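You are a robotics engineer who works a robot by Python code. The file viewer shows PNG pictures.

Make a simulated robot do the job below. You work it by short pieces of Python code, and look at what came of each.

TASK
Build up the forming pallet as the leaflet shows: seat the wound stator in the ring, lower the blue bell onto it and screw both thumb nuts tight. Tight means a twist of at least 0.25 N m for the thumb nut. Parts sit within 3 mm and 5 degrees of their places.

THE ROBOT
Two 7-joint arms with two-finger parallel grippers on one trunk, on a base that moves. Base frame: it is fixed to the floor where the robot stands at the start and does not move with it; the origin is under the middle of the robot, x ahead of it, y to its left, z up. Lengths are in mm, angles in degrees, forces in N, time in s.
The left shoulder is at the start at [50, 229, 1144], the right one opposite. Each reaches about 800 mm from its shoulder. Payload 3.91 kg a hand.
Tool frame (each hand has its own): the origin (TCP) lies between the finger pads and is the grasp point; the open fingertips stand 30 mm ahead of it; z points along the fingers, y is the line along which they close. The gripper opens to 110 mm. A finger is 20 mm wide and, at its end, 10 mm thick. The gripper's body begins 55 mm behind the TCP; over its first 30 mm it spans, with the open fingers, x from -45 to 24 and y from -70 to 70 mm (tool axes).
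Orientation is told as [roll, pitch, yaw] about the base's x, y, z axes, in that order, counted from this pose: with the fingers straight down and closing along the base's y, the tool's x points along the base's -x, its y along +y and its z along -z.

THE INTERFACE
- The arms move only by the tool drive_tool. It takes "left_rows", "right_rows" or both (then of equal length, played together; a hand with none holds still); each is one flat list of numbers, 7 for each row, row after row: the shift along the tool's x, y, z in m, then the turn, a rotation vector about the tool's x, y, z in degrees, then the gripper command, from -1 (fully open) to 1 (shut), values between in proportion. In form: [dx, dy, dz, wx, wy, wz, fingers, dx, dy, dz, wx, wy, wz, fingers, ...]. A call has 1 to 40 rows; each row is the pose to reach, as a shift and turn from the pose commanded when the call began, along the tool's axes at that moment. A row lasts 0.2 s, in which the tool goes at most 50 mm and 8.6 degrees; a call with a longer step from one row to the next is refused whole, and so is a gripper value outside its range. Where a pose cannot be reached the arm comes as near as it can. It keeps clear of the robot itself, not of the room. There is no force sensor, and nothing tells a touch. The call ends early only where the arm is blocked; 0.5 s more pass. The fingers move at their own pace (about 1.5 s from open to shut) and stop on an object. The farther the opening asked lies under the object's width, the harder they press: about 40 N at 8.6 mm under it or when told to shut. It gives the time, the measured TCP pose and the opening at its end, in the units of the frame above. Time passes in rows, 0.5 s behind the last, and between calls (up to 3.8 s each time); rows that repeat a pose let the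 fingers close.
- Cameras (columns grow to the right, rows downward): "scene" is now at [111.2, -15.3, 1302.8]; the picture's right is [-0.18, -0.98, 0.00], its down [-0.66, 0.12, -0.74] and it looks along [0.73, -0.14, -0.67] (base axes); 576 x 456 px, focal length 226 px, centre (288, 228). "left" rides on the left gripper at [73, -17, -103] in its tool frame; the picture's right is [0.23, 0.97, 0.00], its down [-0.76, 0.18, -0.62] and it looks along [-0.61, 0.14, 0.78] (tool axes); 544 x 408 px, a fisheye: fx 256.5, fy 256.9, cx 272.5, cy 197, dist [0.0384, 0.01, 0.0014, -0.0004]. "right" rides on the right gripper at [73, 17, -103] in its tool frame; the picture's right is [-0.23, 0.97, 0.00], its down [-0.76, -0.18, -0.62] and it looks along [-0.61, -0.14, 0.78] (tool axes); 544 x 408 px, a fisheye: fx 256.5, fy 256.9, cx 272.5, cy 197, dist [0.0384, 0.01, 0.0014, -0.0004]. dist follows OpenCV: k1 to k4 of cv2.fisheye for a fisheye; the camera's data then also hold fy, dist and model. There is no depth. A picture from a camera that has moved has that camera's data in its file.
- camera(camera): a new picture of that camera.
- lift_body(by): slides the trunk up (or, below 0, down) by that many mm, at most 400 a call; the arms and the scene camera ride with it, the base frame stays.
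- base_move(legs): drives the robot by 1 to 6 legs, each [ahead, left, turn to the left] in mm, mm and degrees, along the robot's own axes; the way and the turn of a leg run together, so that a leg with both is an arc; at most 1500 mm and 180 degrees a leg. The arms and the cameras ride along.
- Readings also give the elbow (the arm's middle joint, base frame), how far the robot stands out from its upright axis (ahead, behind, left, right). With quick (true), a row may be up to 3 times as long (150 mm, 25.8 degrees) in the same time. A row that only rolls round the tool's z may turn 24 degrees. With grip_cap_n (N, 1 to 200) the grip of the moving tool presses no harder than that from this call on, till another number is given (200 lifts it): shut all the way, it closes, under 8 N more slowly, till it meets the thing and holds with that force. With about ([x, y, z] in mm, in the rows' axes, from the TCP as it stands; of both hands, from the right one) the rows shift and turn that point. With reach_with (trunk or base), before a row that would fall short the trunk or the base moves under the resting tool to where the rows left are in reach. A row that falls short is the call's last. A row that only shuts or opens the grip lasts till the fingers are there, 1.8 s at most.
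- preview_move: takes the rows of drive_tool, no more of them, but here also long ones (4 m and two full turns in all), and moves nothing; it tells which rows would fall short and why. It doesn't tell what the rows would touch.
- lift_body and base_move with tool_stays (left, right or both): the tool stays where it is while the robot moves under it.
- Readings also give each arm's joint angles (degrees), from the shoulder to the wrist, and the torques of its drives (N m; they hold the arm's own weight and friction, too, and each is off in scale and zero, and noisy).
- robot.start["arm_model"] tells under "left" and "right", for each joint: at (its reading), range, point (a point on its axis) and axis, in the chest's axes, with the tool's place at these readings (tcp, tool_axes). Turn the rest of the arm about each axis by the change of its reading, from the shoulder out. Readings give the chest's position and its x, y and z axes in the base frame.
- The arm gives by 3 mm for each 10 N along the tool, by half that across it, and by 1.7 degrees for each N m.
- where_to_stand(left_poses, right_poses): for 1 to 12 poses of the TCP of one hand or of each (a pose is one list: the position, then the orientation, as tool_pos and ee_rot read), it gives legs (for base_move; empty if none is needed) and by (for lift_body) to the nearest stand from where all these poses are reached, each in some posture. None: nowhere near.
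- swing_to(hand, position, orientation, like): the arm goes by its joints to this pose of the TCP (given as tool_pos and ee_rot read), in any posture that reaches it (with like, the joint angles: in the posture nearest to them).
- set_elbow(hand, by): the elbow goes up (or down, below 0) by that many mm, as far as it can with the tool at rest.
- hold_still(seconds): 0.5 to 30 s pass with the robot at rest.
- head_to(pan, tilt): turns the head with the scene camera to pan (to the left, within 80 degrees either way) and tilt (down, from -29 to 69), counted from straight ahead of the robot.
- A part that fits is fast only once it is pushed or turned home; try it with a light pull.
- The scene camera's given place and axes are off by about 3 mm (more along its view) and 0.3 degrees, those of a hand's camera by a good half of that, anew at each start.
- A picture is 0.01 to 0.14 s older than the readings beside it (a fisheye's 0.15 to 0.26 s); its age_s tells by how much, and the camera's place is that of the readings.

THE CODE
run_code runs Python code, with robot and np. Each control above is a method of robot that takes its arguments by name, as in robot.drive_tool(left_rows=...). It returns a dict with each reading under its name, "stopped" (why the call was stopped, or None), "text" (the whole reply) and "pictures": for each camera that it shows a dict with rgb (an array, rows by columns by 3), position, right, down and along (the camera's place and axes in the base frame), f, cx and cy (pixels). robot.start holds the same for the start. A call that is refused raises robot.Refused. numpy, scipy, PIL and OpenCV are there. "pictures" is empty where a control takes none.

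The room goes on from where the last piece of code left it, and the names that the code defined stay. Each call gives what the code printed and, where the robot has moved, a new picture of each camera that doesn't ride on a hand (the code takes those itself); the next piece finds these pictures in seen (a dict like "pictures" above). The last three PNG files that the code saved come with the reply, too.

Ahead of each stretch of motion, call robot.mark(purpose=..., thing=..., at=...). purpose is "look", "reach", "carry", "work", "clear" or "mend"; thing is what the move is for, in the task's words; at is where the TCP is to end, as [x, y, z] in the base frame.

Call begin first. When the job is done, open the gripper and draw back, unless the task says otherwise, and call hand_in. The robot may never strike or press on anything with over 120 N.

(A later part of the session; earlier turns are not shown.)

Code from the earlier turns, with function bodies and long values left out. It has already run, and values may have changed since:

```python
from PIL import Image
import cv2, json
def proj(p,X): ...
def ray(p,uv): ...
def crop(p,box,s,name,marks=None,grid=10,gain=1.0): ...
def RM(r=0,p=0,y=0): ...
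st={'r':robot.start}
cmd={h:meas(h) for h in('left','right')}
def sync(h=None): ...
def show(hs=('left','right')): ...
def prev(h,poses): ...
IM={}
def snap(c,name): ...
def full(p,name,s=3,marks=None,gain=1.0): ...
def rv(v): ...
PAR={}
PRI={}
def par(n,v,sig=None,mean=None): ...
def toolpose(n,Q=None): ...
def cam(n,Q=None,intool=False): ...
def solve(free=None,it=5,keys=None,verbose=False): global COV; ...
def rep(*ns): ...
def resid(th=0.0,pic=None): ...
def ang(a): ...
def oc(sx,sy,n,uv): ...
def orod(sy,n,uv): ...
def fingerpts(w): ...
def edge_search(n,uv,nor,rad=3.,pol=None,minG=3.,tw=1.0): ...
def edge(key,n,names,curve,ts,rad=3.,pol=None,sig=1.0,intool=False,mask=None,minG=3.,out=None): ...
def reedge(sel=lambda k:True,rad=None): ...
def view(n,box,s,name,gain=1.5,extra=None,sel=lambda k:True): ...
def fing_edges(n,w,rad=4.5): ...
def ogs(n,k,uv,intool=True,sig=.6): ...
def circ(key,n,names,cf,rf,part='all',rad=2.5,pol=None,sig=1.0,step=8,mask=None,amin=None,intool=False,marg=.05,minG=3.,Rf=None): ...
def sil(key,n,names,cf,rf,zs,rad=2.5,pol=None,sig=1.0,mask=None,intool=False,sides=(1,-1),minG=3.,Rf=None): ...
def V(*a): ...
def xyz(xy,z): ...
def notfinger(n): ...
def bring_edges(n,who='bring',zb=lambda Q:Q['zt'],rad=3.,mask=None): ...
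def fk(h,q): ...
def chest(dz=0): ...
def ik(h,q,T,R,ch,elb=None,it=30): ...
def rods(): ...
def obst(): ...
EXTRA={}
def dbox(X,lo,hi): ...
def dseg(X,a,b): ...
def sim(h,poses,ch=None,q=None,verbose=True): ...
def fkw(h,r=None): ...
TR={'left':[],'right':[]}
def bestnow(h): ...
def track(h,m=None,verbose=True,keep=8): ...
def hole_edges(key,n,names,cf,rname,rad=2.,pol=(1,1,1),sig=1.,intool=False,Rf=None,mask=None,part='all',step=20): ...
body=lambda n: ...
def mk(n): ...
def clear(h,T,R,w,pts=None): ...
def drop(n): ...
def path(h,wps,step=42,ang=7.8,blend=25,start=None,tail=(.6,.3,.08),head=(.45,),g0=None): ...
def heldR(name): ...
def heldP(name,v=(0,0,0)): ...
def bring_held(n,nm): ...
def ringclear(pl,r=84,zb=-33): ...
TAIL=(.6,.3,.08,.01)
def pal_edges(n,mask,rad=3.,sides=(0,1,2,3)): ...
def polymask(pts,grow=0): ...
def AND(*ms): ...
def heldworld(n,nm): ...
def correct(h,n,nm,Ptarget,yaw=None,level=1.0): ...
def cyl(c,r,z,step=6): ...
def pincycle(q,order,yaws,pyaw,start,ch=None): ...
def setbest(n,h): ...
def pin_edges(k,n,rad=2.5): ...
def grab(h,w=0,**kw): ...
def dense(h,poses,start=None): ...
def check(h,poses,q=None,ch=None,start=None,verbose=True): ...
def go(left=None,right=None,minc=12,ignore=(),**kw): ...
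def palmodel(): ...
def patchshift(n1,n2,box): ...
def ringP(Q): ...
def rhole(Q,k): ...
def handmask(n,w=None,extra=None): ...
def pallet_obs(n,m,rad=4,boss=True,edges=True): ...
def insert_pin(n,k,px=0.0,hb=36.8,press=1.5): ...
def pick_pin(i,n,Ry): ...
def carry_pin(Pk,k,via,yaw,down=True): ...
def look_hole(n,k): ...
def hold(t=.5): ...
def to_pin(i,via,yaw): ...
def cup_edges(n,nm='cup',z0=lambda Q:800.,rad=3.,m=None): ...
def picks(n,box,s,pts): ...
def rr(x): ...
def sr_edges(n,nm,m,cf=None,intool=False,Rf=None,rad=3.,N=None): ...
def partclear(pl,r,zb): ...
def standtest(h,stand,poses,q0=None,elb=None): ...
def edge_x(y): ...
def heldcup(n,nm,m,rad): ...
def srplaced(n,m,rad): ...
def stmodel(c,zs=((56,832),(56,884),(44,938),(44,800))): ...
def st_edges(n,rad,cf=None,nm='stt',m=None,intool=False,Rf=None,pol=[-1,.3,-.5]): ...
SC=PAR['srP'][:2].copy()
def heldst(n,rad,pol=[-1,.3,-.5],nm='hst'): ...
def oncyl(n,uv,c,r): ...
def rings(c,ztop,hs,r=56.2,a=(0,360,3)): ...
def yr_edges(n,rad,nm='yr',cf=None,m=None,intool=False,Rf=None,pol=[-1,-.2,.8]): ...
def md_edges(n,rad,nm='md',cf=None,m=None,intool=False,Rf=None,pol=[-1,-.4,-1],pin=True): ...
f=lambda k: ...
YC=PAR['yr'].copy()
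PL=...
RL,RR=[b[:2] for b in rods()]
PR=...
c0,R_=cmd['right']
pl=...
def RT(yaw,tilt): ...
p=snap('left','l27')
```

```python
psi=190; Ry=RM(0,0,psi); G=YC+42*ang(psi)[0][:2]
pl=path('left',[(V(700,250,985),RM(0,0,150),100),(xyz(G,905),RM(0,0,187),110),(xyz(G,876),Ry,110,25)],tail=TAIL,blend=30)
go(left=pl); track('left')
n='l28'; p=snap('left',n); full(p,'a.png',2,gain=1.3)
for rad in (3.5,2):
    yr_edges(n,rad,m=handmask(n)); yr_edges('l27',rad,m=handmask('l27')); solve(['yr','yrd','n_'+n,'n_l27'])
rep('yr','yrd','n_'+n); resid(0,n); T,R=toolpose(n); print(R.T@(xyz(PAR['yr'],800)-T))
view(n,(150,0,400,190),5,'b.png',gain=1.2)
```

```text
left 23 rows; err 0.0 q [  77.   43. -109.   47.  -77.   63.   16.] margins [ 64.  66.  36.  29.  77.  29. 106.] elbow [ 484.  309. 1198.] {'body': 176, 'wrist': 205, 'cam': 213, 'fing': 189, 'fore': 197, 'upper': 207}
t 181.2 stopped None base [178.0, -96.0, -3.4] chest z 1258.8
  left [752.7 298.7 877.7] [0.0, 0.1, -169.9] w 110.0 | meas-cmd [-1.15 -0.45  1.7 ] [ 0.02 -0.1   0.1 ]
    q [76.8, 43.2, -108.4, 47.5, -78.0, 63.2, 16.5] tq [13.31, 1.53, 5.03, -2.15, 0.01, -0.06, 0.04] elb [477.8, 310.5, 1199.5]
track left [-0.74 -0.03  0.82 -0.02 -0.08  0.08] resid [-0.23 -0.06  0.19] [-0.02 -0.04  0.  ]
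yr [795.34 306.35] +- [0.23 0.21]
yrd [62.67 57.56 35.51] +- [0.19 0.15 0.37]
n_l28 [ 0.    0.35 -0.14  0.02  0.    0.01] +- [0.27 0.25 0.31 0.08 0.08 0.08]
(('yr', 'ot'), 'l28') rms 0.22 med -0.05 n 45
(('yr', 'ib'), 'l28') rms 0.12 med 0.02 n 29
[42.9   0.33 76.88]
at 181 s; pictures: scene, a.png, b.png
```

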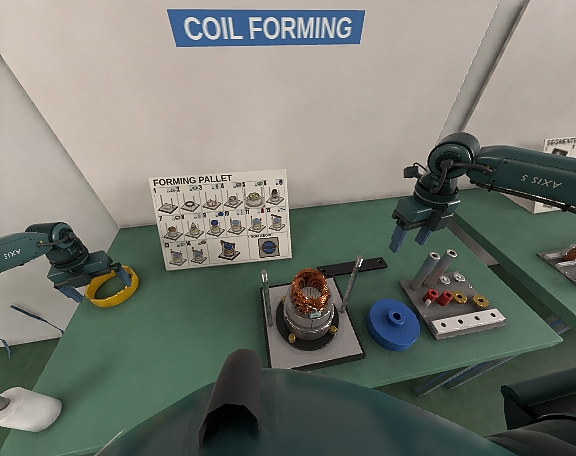

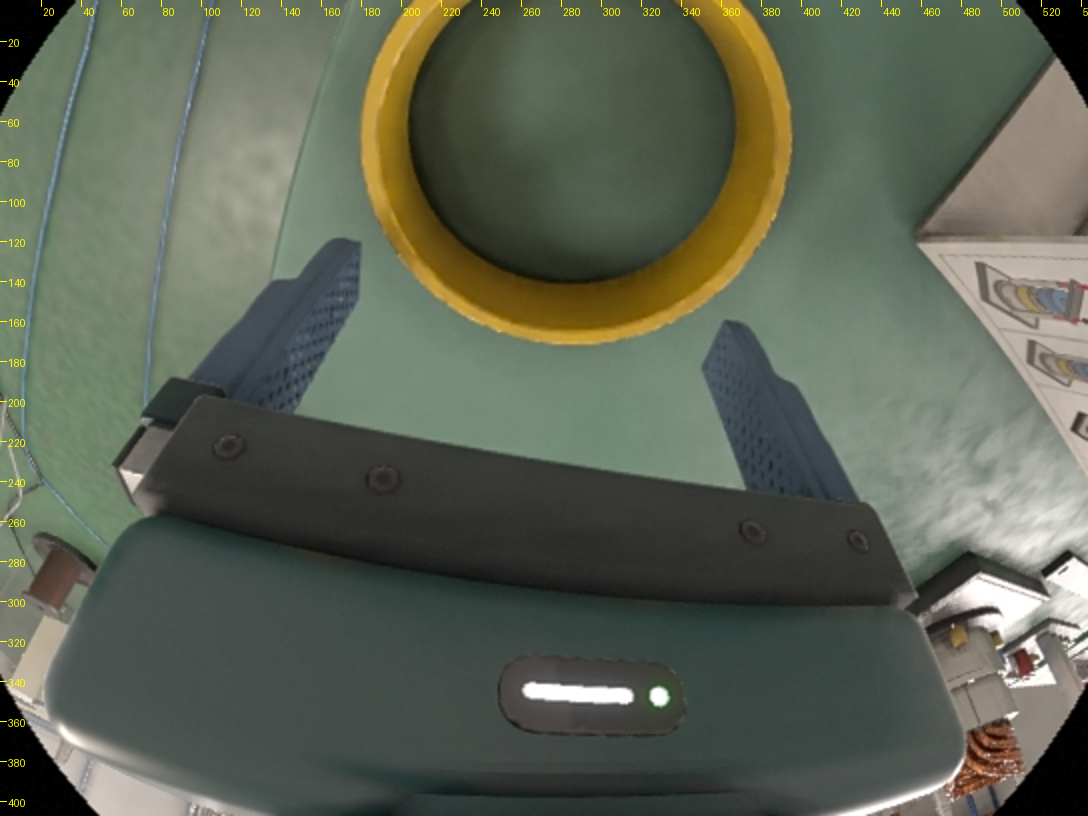

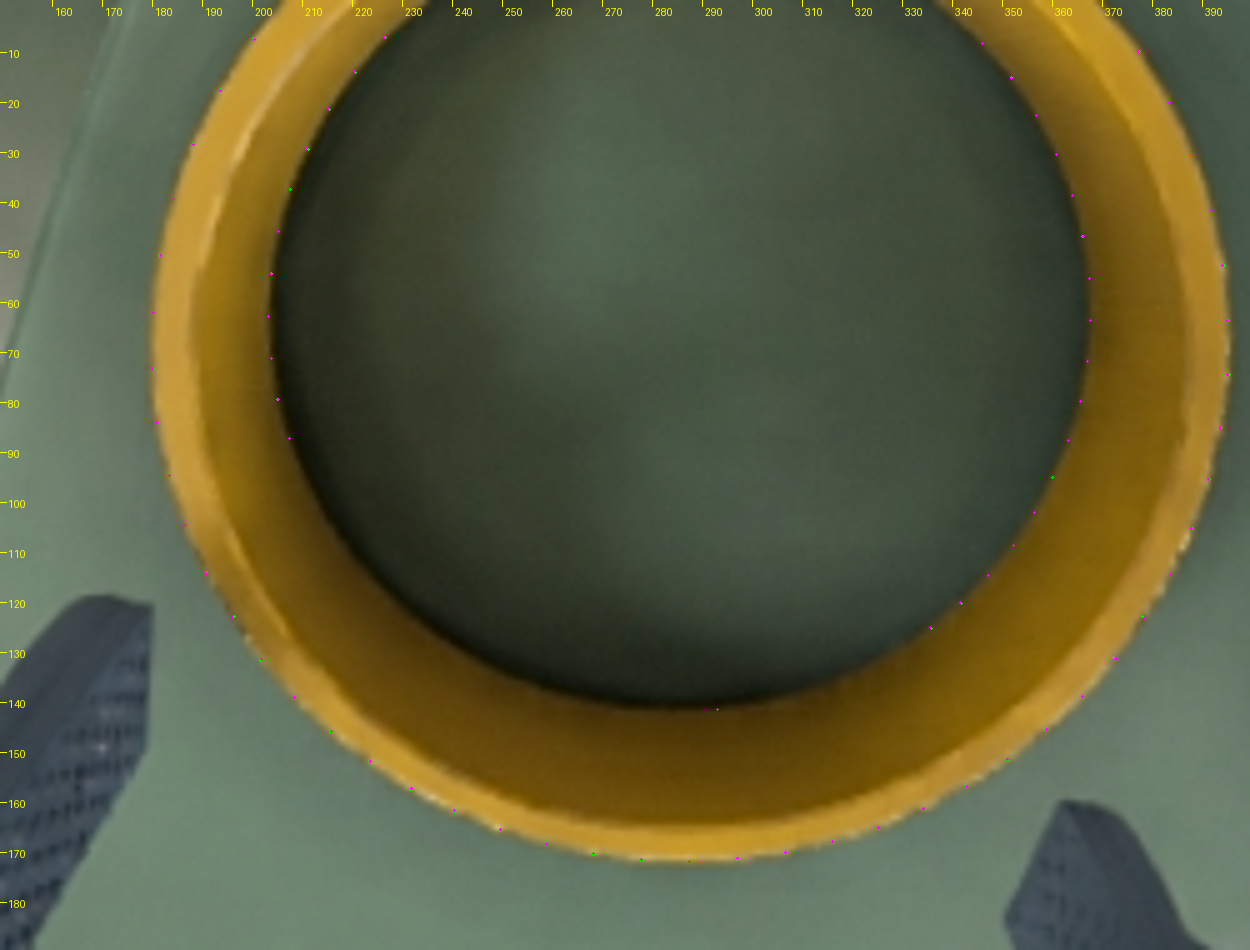

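```python
c=cam('l28',intool=True)
def onplane(c,uv,ax,val):
    d=np.array(ray(c,np.array(uv,float))).ravel(); t=(val-c['position'][ax])/d[ax]; return c['position']+t*d
for uv,s in (((179.7,120.5),-1),((178.8,148),-1),((362,159.8),1),((350.3,183),1)): print(uv,onplane(c,uv,2,30),onplane(c,uv,1,55*s))
a=crop(IM['l28'],(110,110,190,210),8,None,gain=1.8); b=crop(IM['l28'],(340,150,420,250),8,None,gain=1.8)
im=Image.new('RGB',(1300,800)); im.paste(a,(0,0)); im.paste(b,(650,0)); im.save('a.png')
```

```text
(179.7, 120.5) [  9.64 -56.36  30.  ] [ 11.78 -55.    25.41]
(178.8, 148) [ -8.72 -56.13  30.  ] [ -6.42 -55.    26.19]
(362, 159.8) [ 9.28 56.32 30.  ] [10.43 55.   27.55]
(350.3, 183) [-9.28 56.05 30.  ] [-8.1  55.   28.05]
at 181 s; pictures: a.png
```

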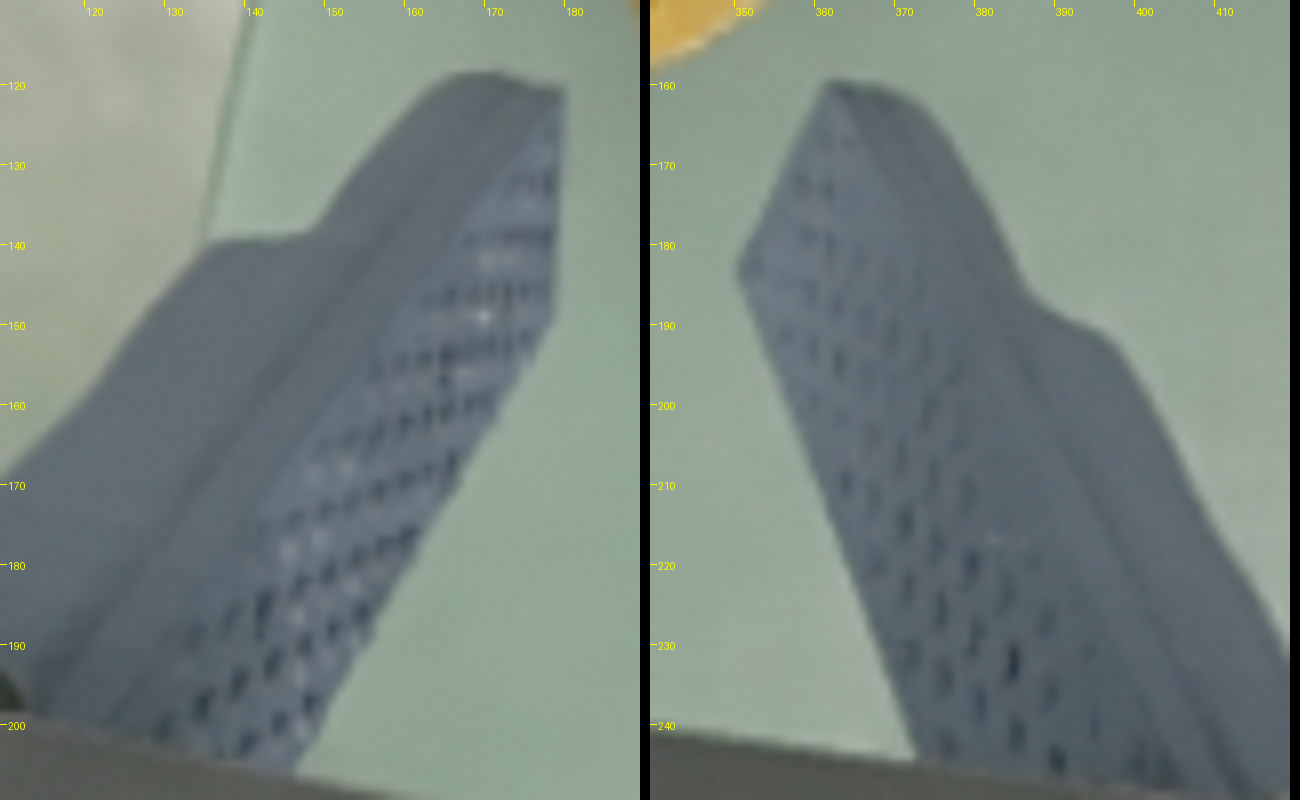

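```python
c0,R_=cmd['left']; dn=V(0,0,-28.4); fw=R_@V(3.0,.3,0)
pl=[(c0+dn*k,R_,110) for k in (.25,.6,.85)]+[(c0+dn+fw*.3,R_,110),(c0+dn+fw,R_,110),(c0+dn+fw,R_,110),(c0+dn+fw,R_,103)]
go(left=pl)
n='l29'; p=snap('left',n)
par('hy',[40,0,48.5,0,0,0],[5,3,2,.5,.5,.001])
def heldyr(n,rad,pol=[-1,-.2,.8],m=None): yr_edges(n,rad,nm='hy',cf=lambda v:heldP('hy',v),m=m or handmask(n),intool=True,Rf=heldR('hy'),pol=pol)
for rad in (6,4,2): heldyr(n,rad); solve(['hy'])
rep('hy'); view(n,(120,0,440,220),4,'a.png',gain=1.3)
```

```text
left 7 rows; err 0.0 q [  73.   39. -107.   40.  -76.   61.   13.] margins [ 94.  62.  39.  38.  86.  52. 156.] elbow [ 489.  292. 1177.] {'body': 174, 'wrist': 198, 'cam': 254, 'fing': 208, 'fore': 180, 'upper': 190}
t 183.0 stopped None base [178.0, -96.0, -3.4] chest z 1258.8
  left [756.1 298.7 850.4] [0.1, 0.1, -169.8] w 104.1 | meas-cmd [-0.01 -0.64  1.97] [-0.06 -0.03  0.12]
    q [72.7, 39.4, -107.3, 40.3, -76.5, 61.6, 13.1] tq [14.55, 2.88, 4.87, -1.84, -0.05, -0.12, 0.11] elb [489.8, 294.7, 1178.0]
hy [44.02 -0.   49.33 -0.05 -0.01 -0.  ] +- [0.17 0.11 0.18 0.33 0.44 0.  ]
at 183 s; pictures: scene, a.png
```

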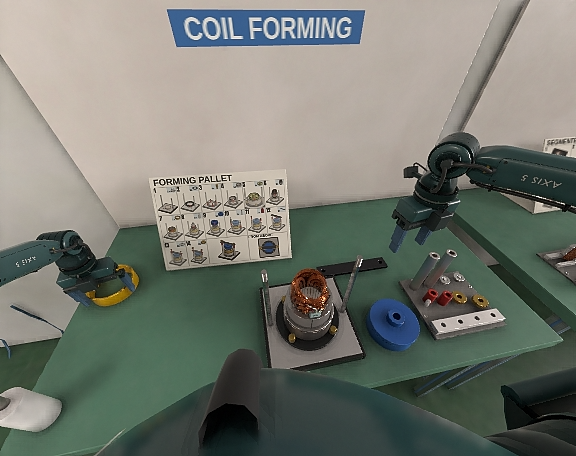

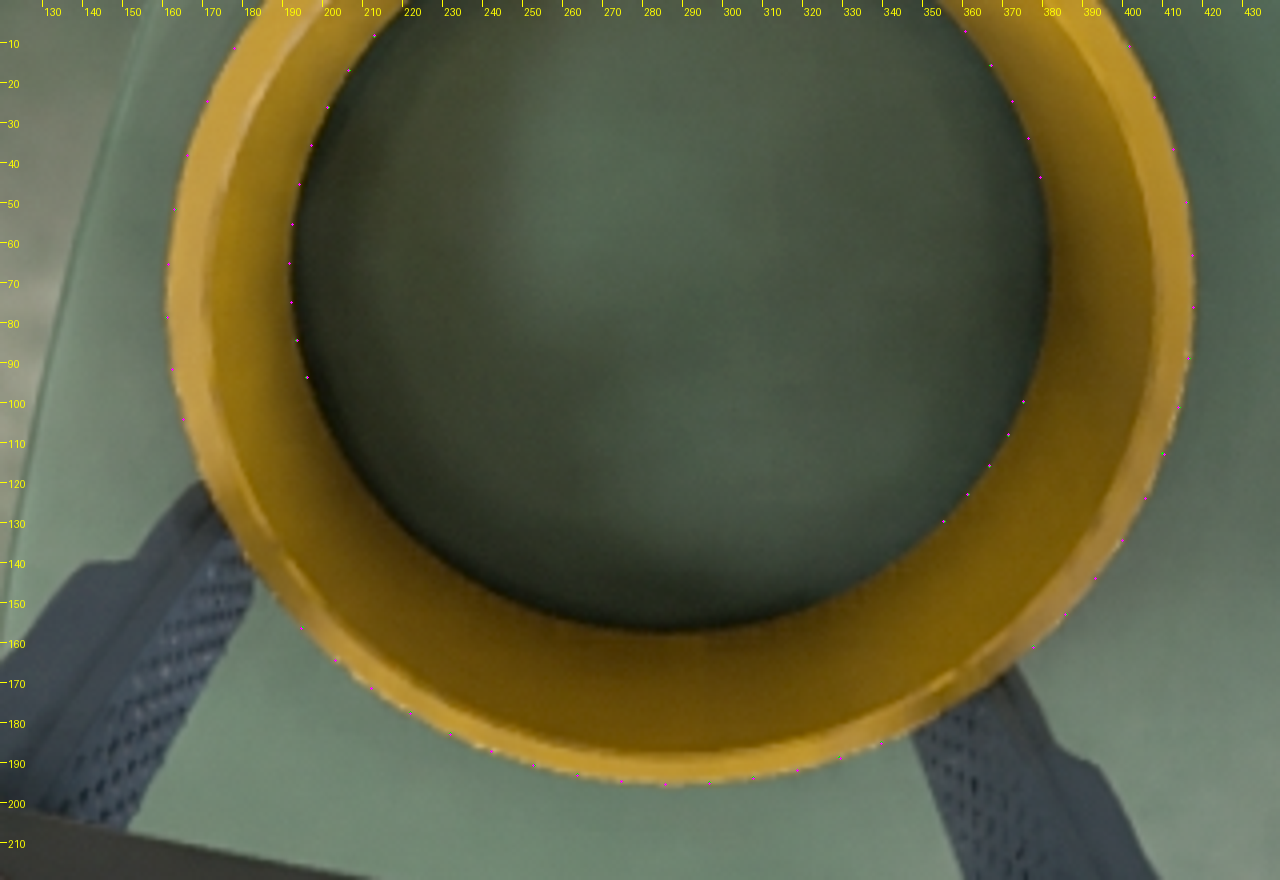

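```python
T,R=toolpose('l29'); Yw=T+R@V(44.02,0,49.3); print(Yw,T,cmd['left'][0])
c0,R_=cmd['left']; tg=c0+R_@V(44.0,0,0)+V(0,0,49.33-(35.5-7+30)).__neg__()
print(tg)
robot.mark(purpose='mend',thing='yellow ring',at=list(np.round(tg,1)))
Ry2=RM(0,0,186)
pl=path('left',[(c0+R_@V(-2,0,0)+V(0,0,24),R_,106,14),(xyz(tg,c0[2]+30)-R_@V(20,0,0),Ry2,82,14),(xyz(tg,c0[2]+27),Ry2,82,14),(tg,Ry2,82,10)],tail=TAIL,blend=8)
for a in pl: print(np.round(a[0],1),round(a[2]))
go(left=pl)
n='l30'; p=snap('left',n); PAR['hy'][:3]=[0,0,58.5]; PRI['hy'][0][:3]=[0,0,58.5]; drop('l29')
for rad in (6,4,2): heldyr(n,rad); solve(['hy'])
rep('hy'); view(n,(120,20,440,260),4,'a.png',gain=1.3)
```

```text
[799.23 306.25 800.14] [755.82 298.59 849.39] [756.11 299.34 848.43]
[799.44 307.04 857.66]
[755.6 299.2 854.7] 104
[755.1 299.2 868.6] 106
[766.4 301.2 875.3] 95
[779.9 303.6 877.7] 82
[793.6 306.  876.2] 82
[799.4 307.  867.6] 82
[799.4 307.  861.6] 82
[799.4 307.  858.6] 82
[799.4 307.  857.8] 82
[799.4 307.  857.7] 82
left 10 rows; err 17.0 q [  69.   21. -107.    2.  -65.   69.  -11.] margins [ 95.  44.  39.   0.  86.  44. 157.] elbow [ 518.  203. 1146.] {'body': 176, 'wrist': 201, 'cam': 257, 'fing': 210, 'fore': 184, 'upper': 193}
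Traceback (most recent call last):
  File "code112", line 9, in <module>
    go(left=pl)
    ~~^^^^^^^^^
  File "code44", line 22, in go
    if bad or em>2: raise RuntimeError('path not clear: %s err %.1f'%(bad,em))
                    ^^^^^^^^^^^^^^^^^^^^^^^^^^^^^^^^^^^^^^^^^^^^^^^^^^^^^^^^^^
RuntimeError: path not clear: {} err 17.0
at 183 s; pictures: none, as the robot has not moved
```

```python
PL2=[(V(756,299,850),RM(0,0,190),110),(V(799.4,307,878),RM(0,0,186),82),(V(799.4,307,857.7),RM(0,0,186),82),(V(680,-150,1050),RM(0,0,180),93),(xyz(SC,1060),RM(0,0,175.5),93),(xyz(SC,958),RM(0,0,175.5),93),(xyz(SC,1112),RM(0,0,160),40),(V(520,250,1000),RM(0,0,140),40),(xyz(PAR['md'],940),RM(0,0,130),40),(V(540,-50,1125),RM(0,0,130),40),(xyz(SC,1135),RM(0,0,130),40),(xyz(SC,1012),RM(0,0,130),40)]
for s in [(178,-96,-3.4,1259),(178,-96,-3.4,1210),(178,-96,-3.4,1180),(178,-96,-3.4,1150),(200,-70,-3.4,1259),(200,-50,-3.4,1259),(182,-40,-3.4,1259),(182,-60,-9,1259)]:
    print(s,[(float(a[0]),a[1],a[2],a[5]) for a in standtest('left',s,PL2)])
prev('left',pl)
```

```text
(178, -96, -3.4, 1259) [(0.0, 38, 4, 40), (10.1, 15, 4, 17), (17.8, 15, 4, 17), (0.0, 26, 2, 69), (0.0, 15, 2, 82), (0.0, 12, 2, 78), (0.0, 16, 2, 82), (0.0, 18, 4, 125), (0.0, 18, 3, 114), (0.0, 27, 4, 116), (0.0, 16, 2, 81), (0.0, 13, 2, 81)]
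(178, -96, -3.4, 1210) [(0.0, 38, 3, 49), (0.0, 21, 4, 23), (0.0, 12, 4, 14), (0.0, 27, 2, 69), (0.0, 16, 2, 82), (0.0, 14, 2, 81), (0.0, 17, 2, 80), (0.0, 16, 4, 127), (0.0, 26, 4, 117), (0.0, 27, 6, 113), (0.0, 17, 2, 78), (0.0, 16, 2, 82)]
(178, -96, -3.4, 1180) [(0.0, 38, 3, 53), (0.0, 28, 4, 30), (0.0, 24, 4, 26), (0.0, 27, 2, 68), (0.0, 17, 2, 81), (0.0, 15, 2, 82), (0.0, 16, 2, 78), (0.0, 16, 4, 127), (0.0, 24, 4, 119), (0.0, 23, 6, 111), (0.0, 16, 2, 76), (0.0, 16, 2, 82)]
(178, -96, -3.4, 1150) [(0.0, 38, 3, 56), (0.0, 33, 4, 35), (0.0, 30, 4, 32), (0.0, 25, 6, 67), (0.0, 17, 2, 79), (0.0, 16, 2, 82), (0.0, 16, 2, 75), (0.0, 17, 4, 126), (0.0, 24, 4, 119), (0.0, 19, 6, 108), (0.0, 16, 2, 72), (0.0, 16, 2, 82)]
(200, -70, -3.4, 1259) [(0.0, 36, 3, 54), (0.0, 34, 4, 36), (0.0, 29, 4, 31), (0.0, 24, 2, 71), (0.0, 11, 2, 80), (0.0, 8, 2, 76), (0.0, 12, 2, 80), (0.0, 11, 4, 132), (0.0, 22, 4, 121), (0.0, 26, 4, 117), (0.0, 12, 2, 79), (0.0, 9, 2, 79)]
(200, -50, -3.4, 1259) [(0.0, 36, 3, 56), (0.0, 38, 4, 40), (0.0, 33, 4, 35), (0.0, 20, 2, 66), (0.0, 7, 2, 75), (0.0, 5, 2, 71), (0.0, 8, 2, 75), (0.0, 10, 4, 133), (0.0, 19, 4, 124), (0.0, 29, 4, 114), (0.0, 8, 2, 74), (0.0, 6, 2, 74)]
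(182, -40, -3.4, 1259) [(0.0, 37, 3, 50), (0.0, 26, 4, 28), (0.0, 17, 4, 19), (0.0, 16, 2, 58), (0.0, 5, 2, 69), (0.0, 3, 2, 64), (0.0, 6, 2, 68), (0.0, 13, 4, 130), (0.0, 21, 4, 122), (0.0, 33, 6, 109), (0.0, 5, 2, 67), (0.0, 4, 2, 67)]
(182, -60, -9, 1259) [(0.0, 36, 3, 56), (0.0, 37, 4, 39), (0.0, 32, 4, 34), (0.0, 29, 2, 71), (0.0, 16, 2, 80), (0.0, 14, 2, 76), (0.0, 17, 2, 80), (0.0, 10, 4, 133), (0.0, 21, 4, 122), (0.0, 26, 4, 117), (0.0, 17, 2, 79), (0.0, 15, 2, 79)]
left hand would fall short: row 6, 7, 8, 9, 10 (row 6: the arm is stretched; short by 13.0 mm and 0.0 degrees; the last pose is in reach with the trunk moved by -50.0 mm; with reach_with the robot looks for a place from which the rows are in reach)
at 183 s; pictures: scene
```

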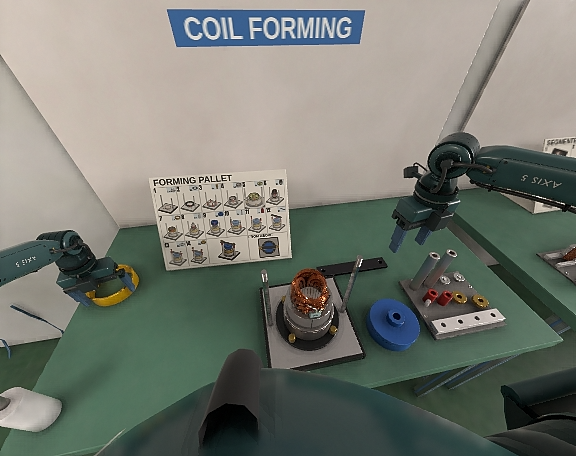

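```python
st['r']=robot.lift_body(by=-80,tool_stays='both'); show(); sync(); TR['left']=[]; TR['right']=[]; track('left'); track('right')
n='l30'; p=snap('left',n); PAR['hy'][:3]=[44,0,49.3]; PRI['hy'][0][:3]=[44,0,49.3]; drop('l29')
for rad in (6,4,2): heldyr(n,rad); solve(['hy'])
rep('hy'); print(heldworld(n,'hy')[0]); view(n,(120,0,440,220),3,'a.png',gain=1.3)
```

```text
t 184.9 stopped None base [178.0, -96.0, -3.4] chest z 1179.6
  left [756.3 299.2 850.6] [0.0, 0.1, -169.8] w 103.1 | meas-cmd [ 0.19 -0.14  2.17] [ 0.04 -0.02  0.12]
    q [83.7, 46.7, -109.5, 53.9, -78.9, 68.0, 19.4] tq [13.08, 0.68, 5.8, -2.23, 0.04, -0.05, 0.08] elb [474.4, 325.5, 1150.3]
  right [ 568.7 -471.1 1059.1] [0.2, 0.2, -174.8] w 62.5 | meas-cmd [-0.4  -0.23 -0.25] [ 0.01 -0.03 -0.04]
    q [101.7, 70.9, -91.0, 108.6, -83.3, 98.2, 29.6] tq [9.11, -2.31, 5.56, 0.55, -0.18, 0.0, -0.02] elb [313.2, -625.0, 1205.7]
track left [-0.26 -0.09 -0.97 -0.06 -0.   -0.04] resid [ 0.  0. -0.] [-0.  0.  0.]
track right [0.11 0.03 0.58 0.06 0.04 0.03] resid [0. 0. 0.] [-0.  0.  0.]
hy [46.15  0.12 49.77 -0.12 -0.   -0.  ] +- [0.17 0.11 0.18 0.33 0.44 0.  ]
[801.58 307.08 799.92]
at 185 s; pictures: scene, a.png
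```

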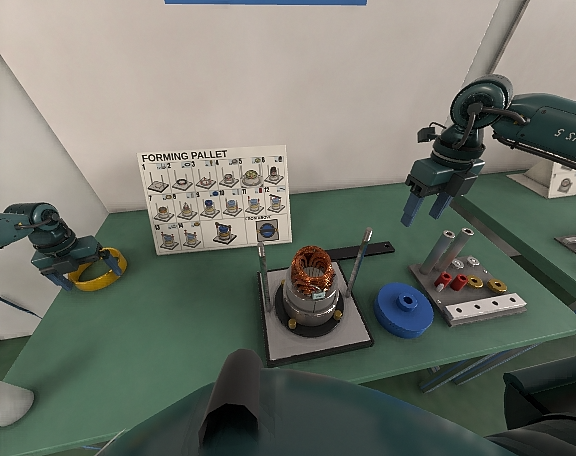

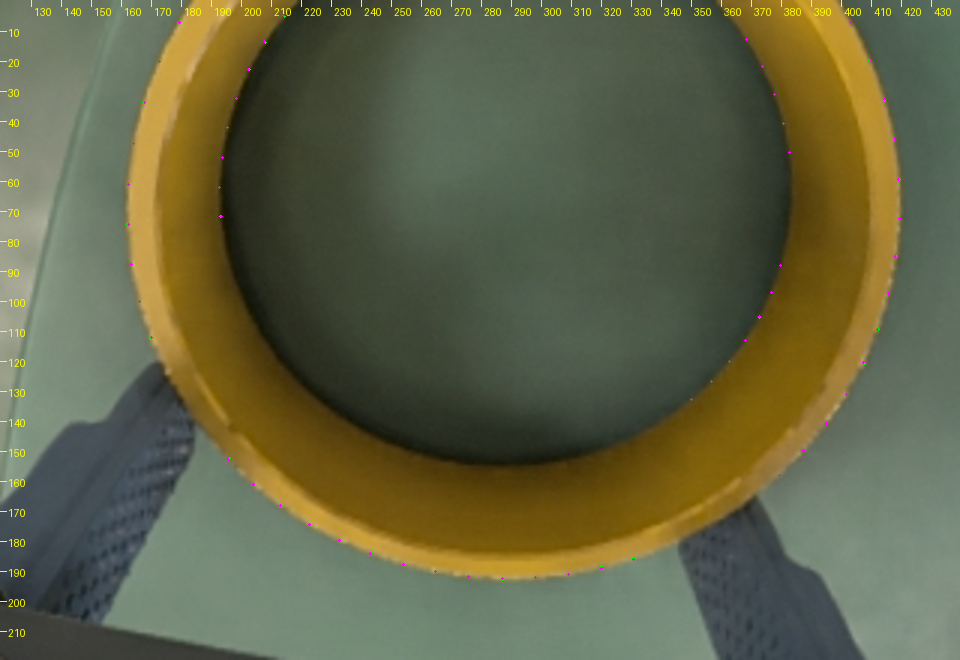

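```python
c0,R_=cmd['left']; tg=c0+R_@V(46.15,0.1,0)+V(0,0,58.3-49.77)
robot.mark(purpose='mend',thing='yellow ring',at=list(np.round(tg,1)))
pl=path('left',[(c0+R_@V(-2,0,0)+V(0,0,25),R_,103,14),(xyz(tg,c0[2]+30)-R_@V(20,0,0),Ry2,82,14),(xyz(tg,c0[2]+27),Ry2,82,14),(tg,Ry2,82,10)],tail=TAIL,blend=8)
go(left=pl)
n='l31'; p=snap('left',n); PAR['hy'][:3]=[0,0,58.5]; PRI['hy'][0][:3]=[0,0,58.5]; drop('l30')
for rad in (6,4,2): heldyr(n,rad); solve(['hy'])
rep('hy'); view(n,(120,20,440,260),4,'a.png',gain=1.3)
```

```text
left 11 rows; err 0.0 q [  80.   32. -106.   24.  -74.   74.    0.] margins [ 84.  55.  37.  22.  85.  41. 152.] elbow [ 515.  259. 1127.] {'body': 176, 'wrist': 201, 'cam': 257, 'fing': 209, 'fore': 160, 'upper': 154}
t 187.2 stopped None base [178.0, -96.0, -3.4] chest z 1179.6
  left [802.  307.5 859. ] [0.0, -0.2, -174.3] w 82.2 | meas-cmd [0.52 0.35 0.77] [-0.02  0.2  -0.3 ]
    q [79.7, 31.6, -105.0, 22.8, -74.3, 74.3, -0.7] tq [14.91, 1.44, 3.69, -1.69, -0.01, -0.01, 0.16] elb [516.5, 257.0, 1121.8]
hy [ 2.1  -0.51 58.3   0.07  0.18 -0.  ] +- [0.28 0.17 0.44 0.34 0.39 0.  ]
at 187 s; pictures: scene, a.png
```

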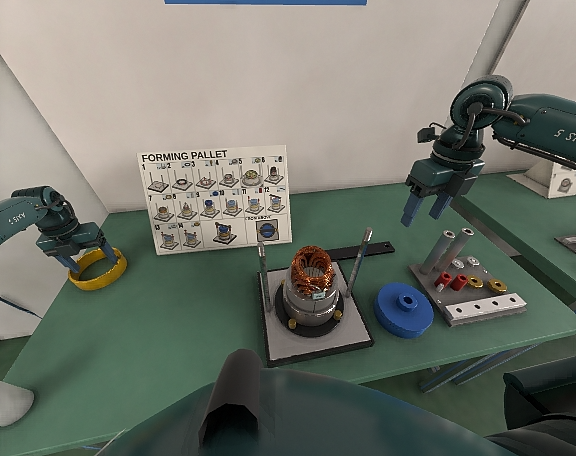

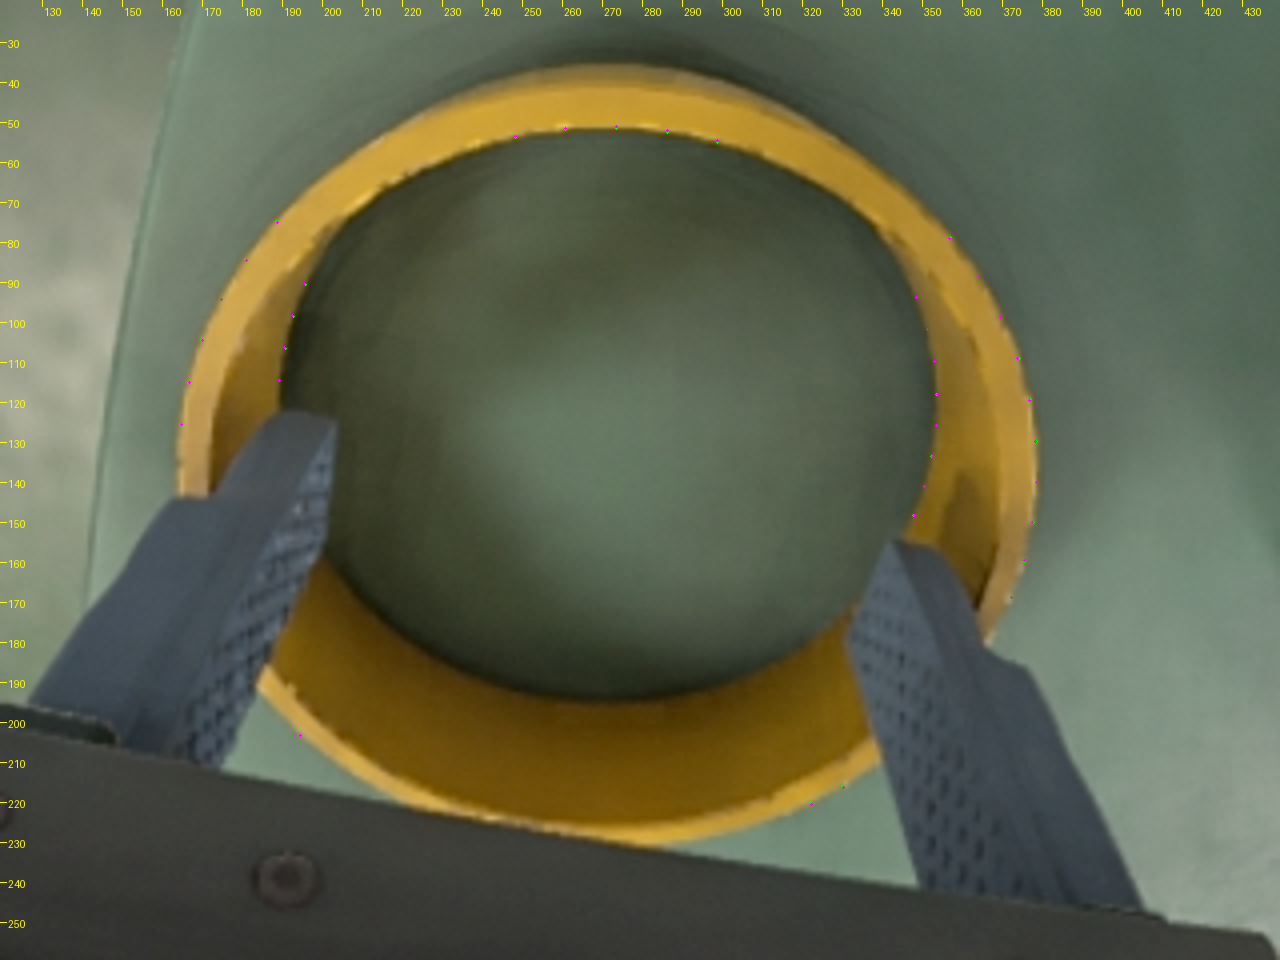

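```python
c0,R_=cmd['left']; d=R_@V(2.1,-.4,0)
go(left=[(c0+d,R_,87),(c0+d,R_,87),(c0+d,R_,110)])
n='l32'; p=snap('left',n); drop('l31')
for rad in (4,2): heldyr(n,rad); solve(['hy'])
rep('hy'); view(n,(120,20,440,260),4,'a.png',gain=1.3)
```

```text
left 3 rows; err 0.0 q [  80.   31. -105.   22.  -74.   74.   -1.] margins [ 90.  54.  42.  20.  90.  41. 171.] elbow [ 518.  253. 1124.] {'body': 230, 'wrist': 246, 'cam': 304, 'fing': 264, 'fore': 171, 'upper': 154}
t 192.7 stopped None base [178.0, -96.0, -3.4] chest z 1179.6
  left [802.7 307.3 858.5] [0.1, -0.2, -174.3] w 96.3 | meas-cmd [-0.83 -0.47  0.27] [-0.12  0.19 -0.3 ]
    q [79.4, 30.7, -104.8, 20.8, -74.1, 74.6, -1.7] tq [15.27, 1.61, 3.19, -2.64, -0.05, 0.0, 0.1] elb [519.8, 253.9, 1126.2]
hy [ 0.84 -0.05 58.08  0.09  0.18  0.  ] +- [0.25 0.16 0.36 0.31 0.36 0.  ]
at 193 s; pictures: scene, a.png
```

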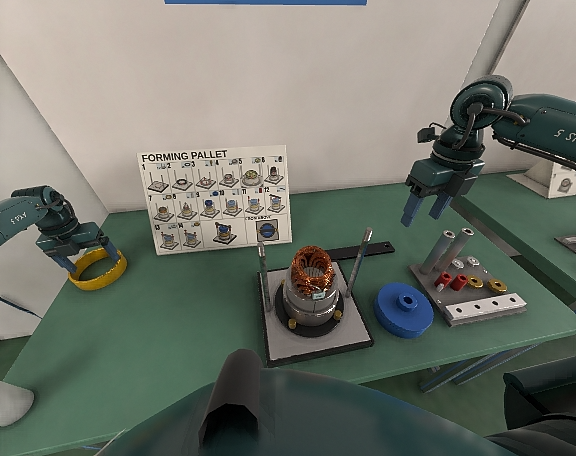

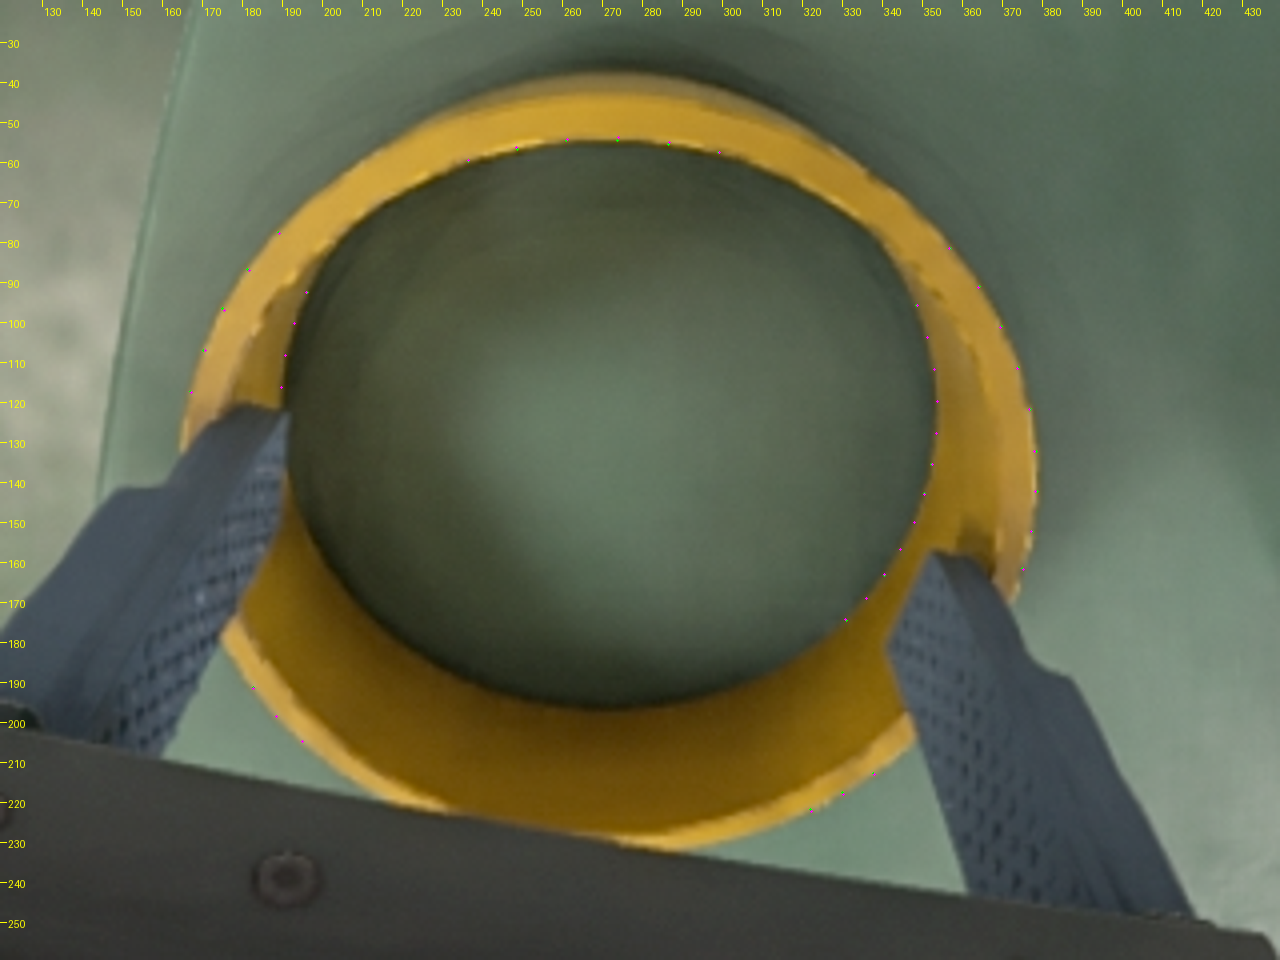

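```python
robot.mark(purpose='carry',thing='yellow ring',at=[552.9,-238.1,959])
c0,R_=cmd['left']; SC=V(552.9,-238.1,0)[:2]; Rp=RM(0,0,175.5); tg=xyz(SC,1048)-Rp@V(.84,0,0)
pl=path('left',[(c0+V(-3,-1,35),R_,110,22),(V(720,220,965),RM(0,0,183),110),(V(675,-170,1062),RM(0,0,177),110),(V(600,-240,1064),Rp,110,34),(tg+V(0,0,14),Rp,110,28),(tg,Rp,110,18)],tail=TAIL,blend=35)
EXTRA.pop('stator'); print(partclear(dense('left',pl),63,-58))
for T,R,w in dense('left',pl):
    if np.linalg.norm(T[:2]-SC)<115: assert T[2]-58>986,T
go(left=pl)
n='l33'; p=snap('left',n); full(p,'a.png',2,gain=1.3)
snap('scene','s24'); crop(IM['s24'],(250,170,380,350),5,'b.png',gain=1.3)
```

```text
31
left 24 rows; err 0.0 q [107.  -5. -98.  83. -72.  83.  85.] margins [62. 17. 38. 23. 81. 27. 87.] elbow [ 531.   60. 1267.] {'body': 49, 'wrist': 101, 'cam': 129, 'fing': 22, 'fore': 156, 'upper': 157}
t 197.9 stopped None base [178.0, -96.0, -3.4] chest z 1179.1
  left [ 552.4 -237.2 1047.2] [-0.2, -0.1, 175.4] w 96.3 | meas-cmd [ 0.34  0.83 -0.8 ] [ 0.21  0.08 -0.1 ]
    q [107.7, -5.4, -98.4, 83.1, -71.1, 82.8, 84.7] tq [12.46, 3.11, 7.42, -2.59, -0.04, 0.02, 0.01] elb [530.3, 59.6, 1267.5]
at 198 s; pictures: scene, a.png, b.png
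```

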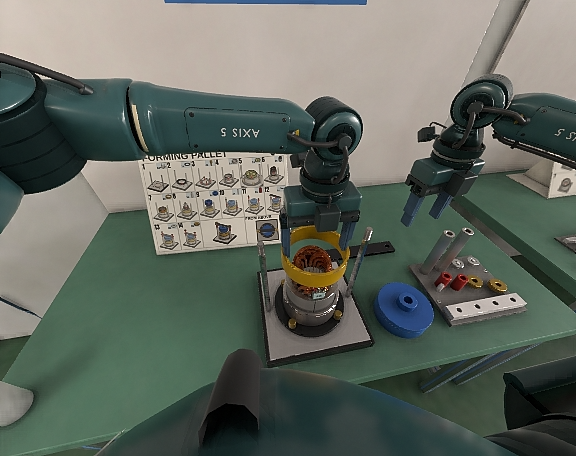

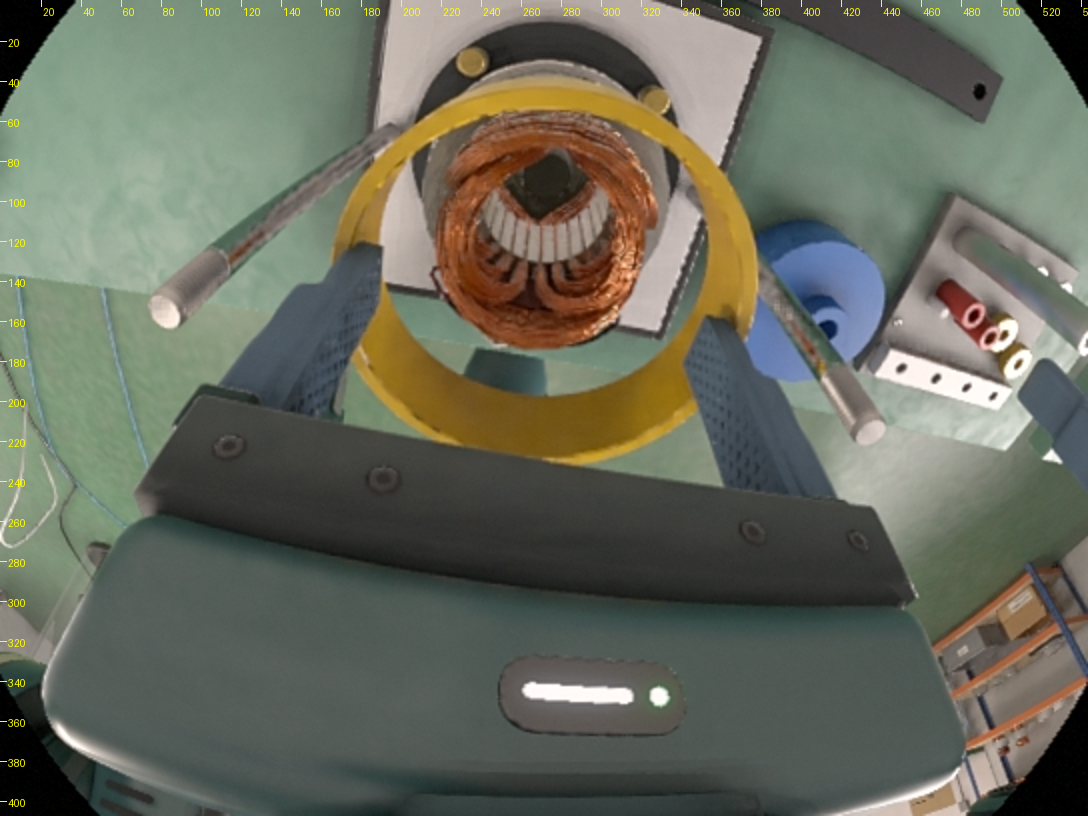

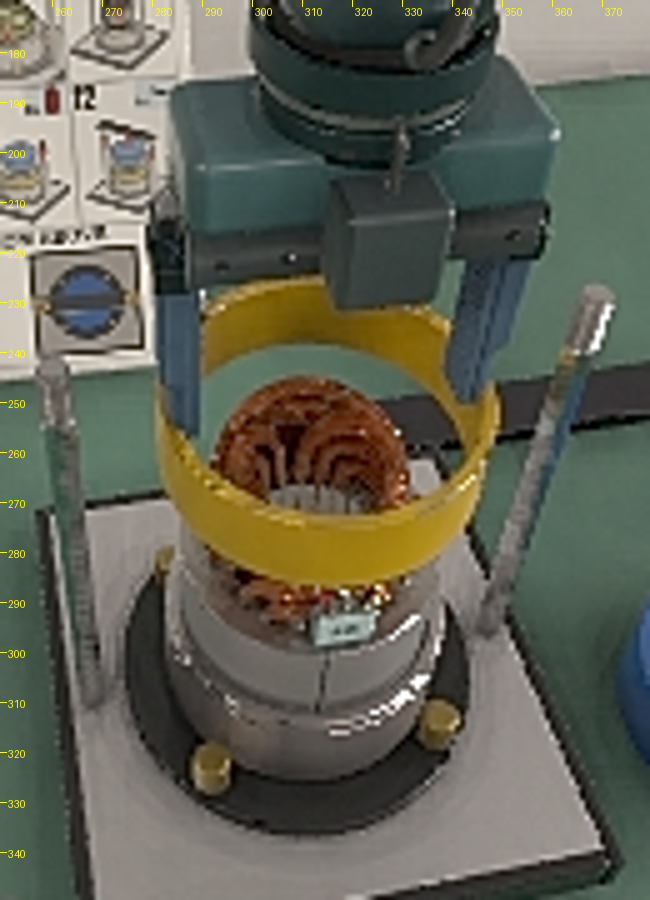

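```python
n='l33'
def stack_mask(n,top=985,r=63):
    c=cam(n); return polymask(proj(c,np.vstack([cyl(SC,63,z,10) for z in (832,886,928)]+[cyl(SC,48 if r==63 else r,top,10)])),3)
def ringmask(n,nm,ro,ri,h):
    c=cam(n,intool=True); Rr=heldR(nm)(PAR); ms=np.zeros((500,700),np.uint8)
    for a in range(0,360,10):
        P_=np.array([PAR[nm][:3]+Rr@V(r*np.cos(np.radians(b)),r*np.sin(np.radians(b)),z) for r in(ri,ro) for b in(a,a+10) for z in(0,h)])
        cv2.fillConvexPoly(ms,cv2.convexHull(np.round(proj(c,P_)).astype(np.int32)),1)
    ms=cv2.dilate(ms,np.ones((7,7),np.uint8))
    return lambda uv:ms[np.clip(np.round(uv[:,1]).astype(int),0,499),np.clip(np.round(uv[:,0]).astype(int),0,699)]==0
drop('l32')
for rad in (3,2): heldyr(n,rad,pol=[-.5,-.4,1]); solve(['hy'])
rep('hy')
mm=AND(handmask(n),stack_mask(n),ringmask(n,'hy',63,57,36))
for rad in (4,2.5): pallet_obs(n,mm,rad,boss=False); solve(['n_'+n])
rep('n_'+n); resid(0,n); Pw,Rw=heldworld(n,'hy'); print(Pw,Rw[:,2],toolpose(n)[0])
view(n,(150,0,400,240),5,'a.png',extra=np.vstack([cyl(SC,56.1,927.5,8),cyl(SC,29.5,927.5,12),cyl(SC,41,981,10)]),gain=1.2)
```

```text
hy [ 0.77 -0.14 57.95  0.1   0.02 -0.  ] +- [0.23 0.16 0.38 0.31 0.3  0.  ]
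n_l33 [-0.41 -0.72  0.09 -0.12  0.06 -0.02] +- [0.28 0.29 0.37 0.07 0.07 0.08]
(('hy', 'ot'), 'l33') rms 0.47 med 0.02 n 15
(('hy', 'it'), 'l33') rms 0.29 med 0.13 n 5
(('hy', 'ib'), 'l33') rms 0.16 med -0.07 n 26
(('bringP', 'ot'), 'l33') rms 0.44 med -0.19 n 33
(('pal', 'e', 0), 'l33') rms 0.14 med -0.09 n 10
(('pal', 'e', 1), 'l33') rms 0.63 med -0.10 n 13
(('pal', 'e', 2), 'l33') [0.14 0.32]
(('pal', 'e', 3), 'l33') rms 1.22 med 1.19 n 14
[ 552.03 -237.49  989.02] [ 0. -0.  1.] [ 551.39 -237.63 1046.97]
at 198 s; pictures: a.png
```

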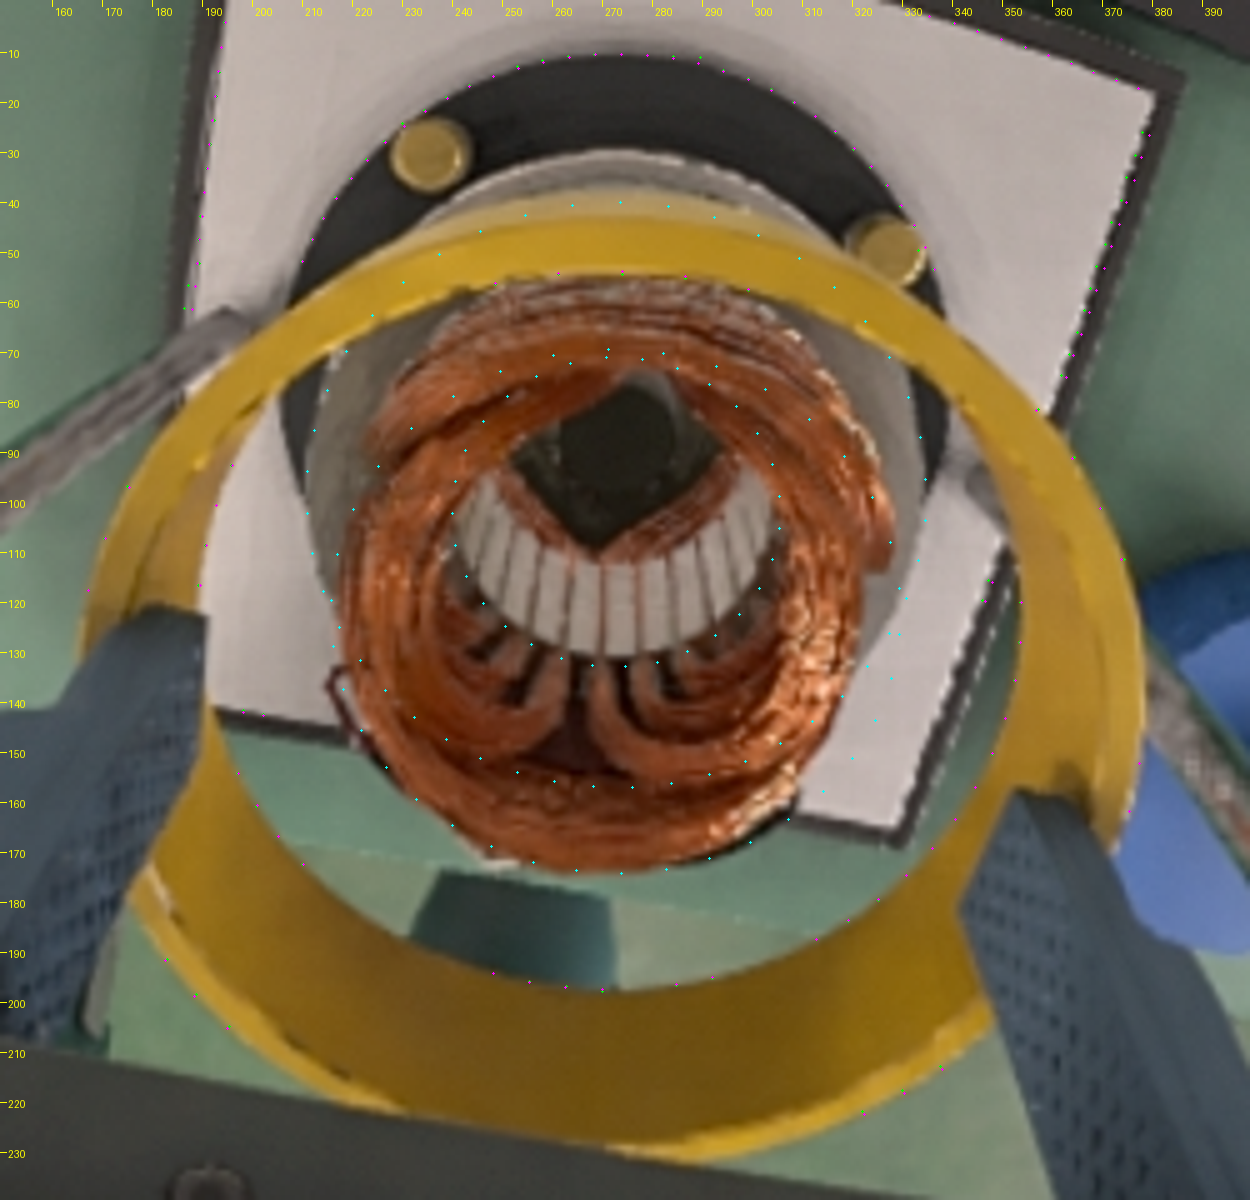

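```python
par('stP',[552.9,-238.1,927.5],[2,2,.7]); par('stb',[29],[2])
def stplaced(n,m,rad,pol=None,bore=True):
    wp=np.vstack([cyl(SC,49,z,10) for z in (930,960)]+[cyl(SC,43,982,10)]); mw=AND(m,polymask(proj(cam(n),wp),1))
    circ(('stP','ot'),n,['stP','std'],lambda Q:Q['stP'],lambda Q:Q['std'][0],'away',rad,pol=pol,mask=mw,step=3,minG=6)
    if bore: circ(('stP','bt'),n,['stP','stb'],lambda Q:Q['stP'],lambda Q:Q['stb'][0],'faraway',rad,pol=[-.5,-1,-1],mask=m,step=6,minG=10,marg=.25)
m=AND(handmask(n),ringmask(n,'hy',63,57,36))
for rad in (3,2): stplaced(n,m,rad); solve(['stP','stb'])
rep('stP','stb'); resid(0,n)
a=view(n,(195,55,350,150),9,'a.png',gain=1.2)
snap('right','r44'); view('r44',(20,60,200,260),6,'b.png',extra=np.vstack([cyl(SC,56.1,927.5,8),cyl(Pw,62.6,Pw[2],8),cyl(Pw,62.6,Pw[2]+35.5,8),cyl(SC,62.5,885.2,8)]),gain=1.2)
```

```text
stP [ 553.73 -237.68  927.44] +- [0.72 0.25 0.63]
stb [28.] +- [0.69]
(('hy', 'ot'), 'l33') rms 0.47 med 0.02 n 15
(('hy', 'it'), 'l33') rms 0.29 med 0.13 n 5
(('hy', 'ib'), 'l33') rms 0.16 med -0.07 n 26
(('bringP', 'ot'), 'l33') rms 0.44 med -0.19 n 33
(('pal', 'e', 0), 'l33') rms 0.14 med -0.09 n 10
(('pal', 'e', 1), 'l33') rms 0.63 med -0.10 n 13
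(('pal', 'e', 2), 'l33') [0.14 0.32]
(('pal', 'e', 3), 'l33') rms 1.22 med 1.19 n 14
(('stP', 'ot'), 'l33') rms 0.55 med -0.05 n 16
(('stP', 'bt'), 'l33') rms 0.17 med 0.01 n 21
at 200 s; pictures: a.png, b.png
```

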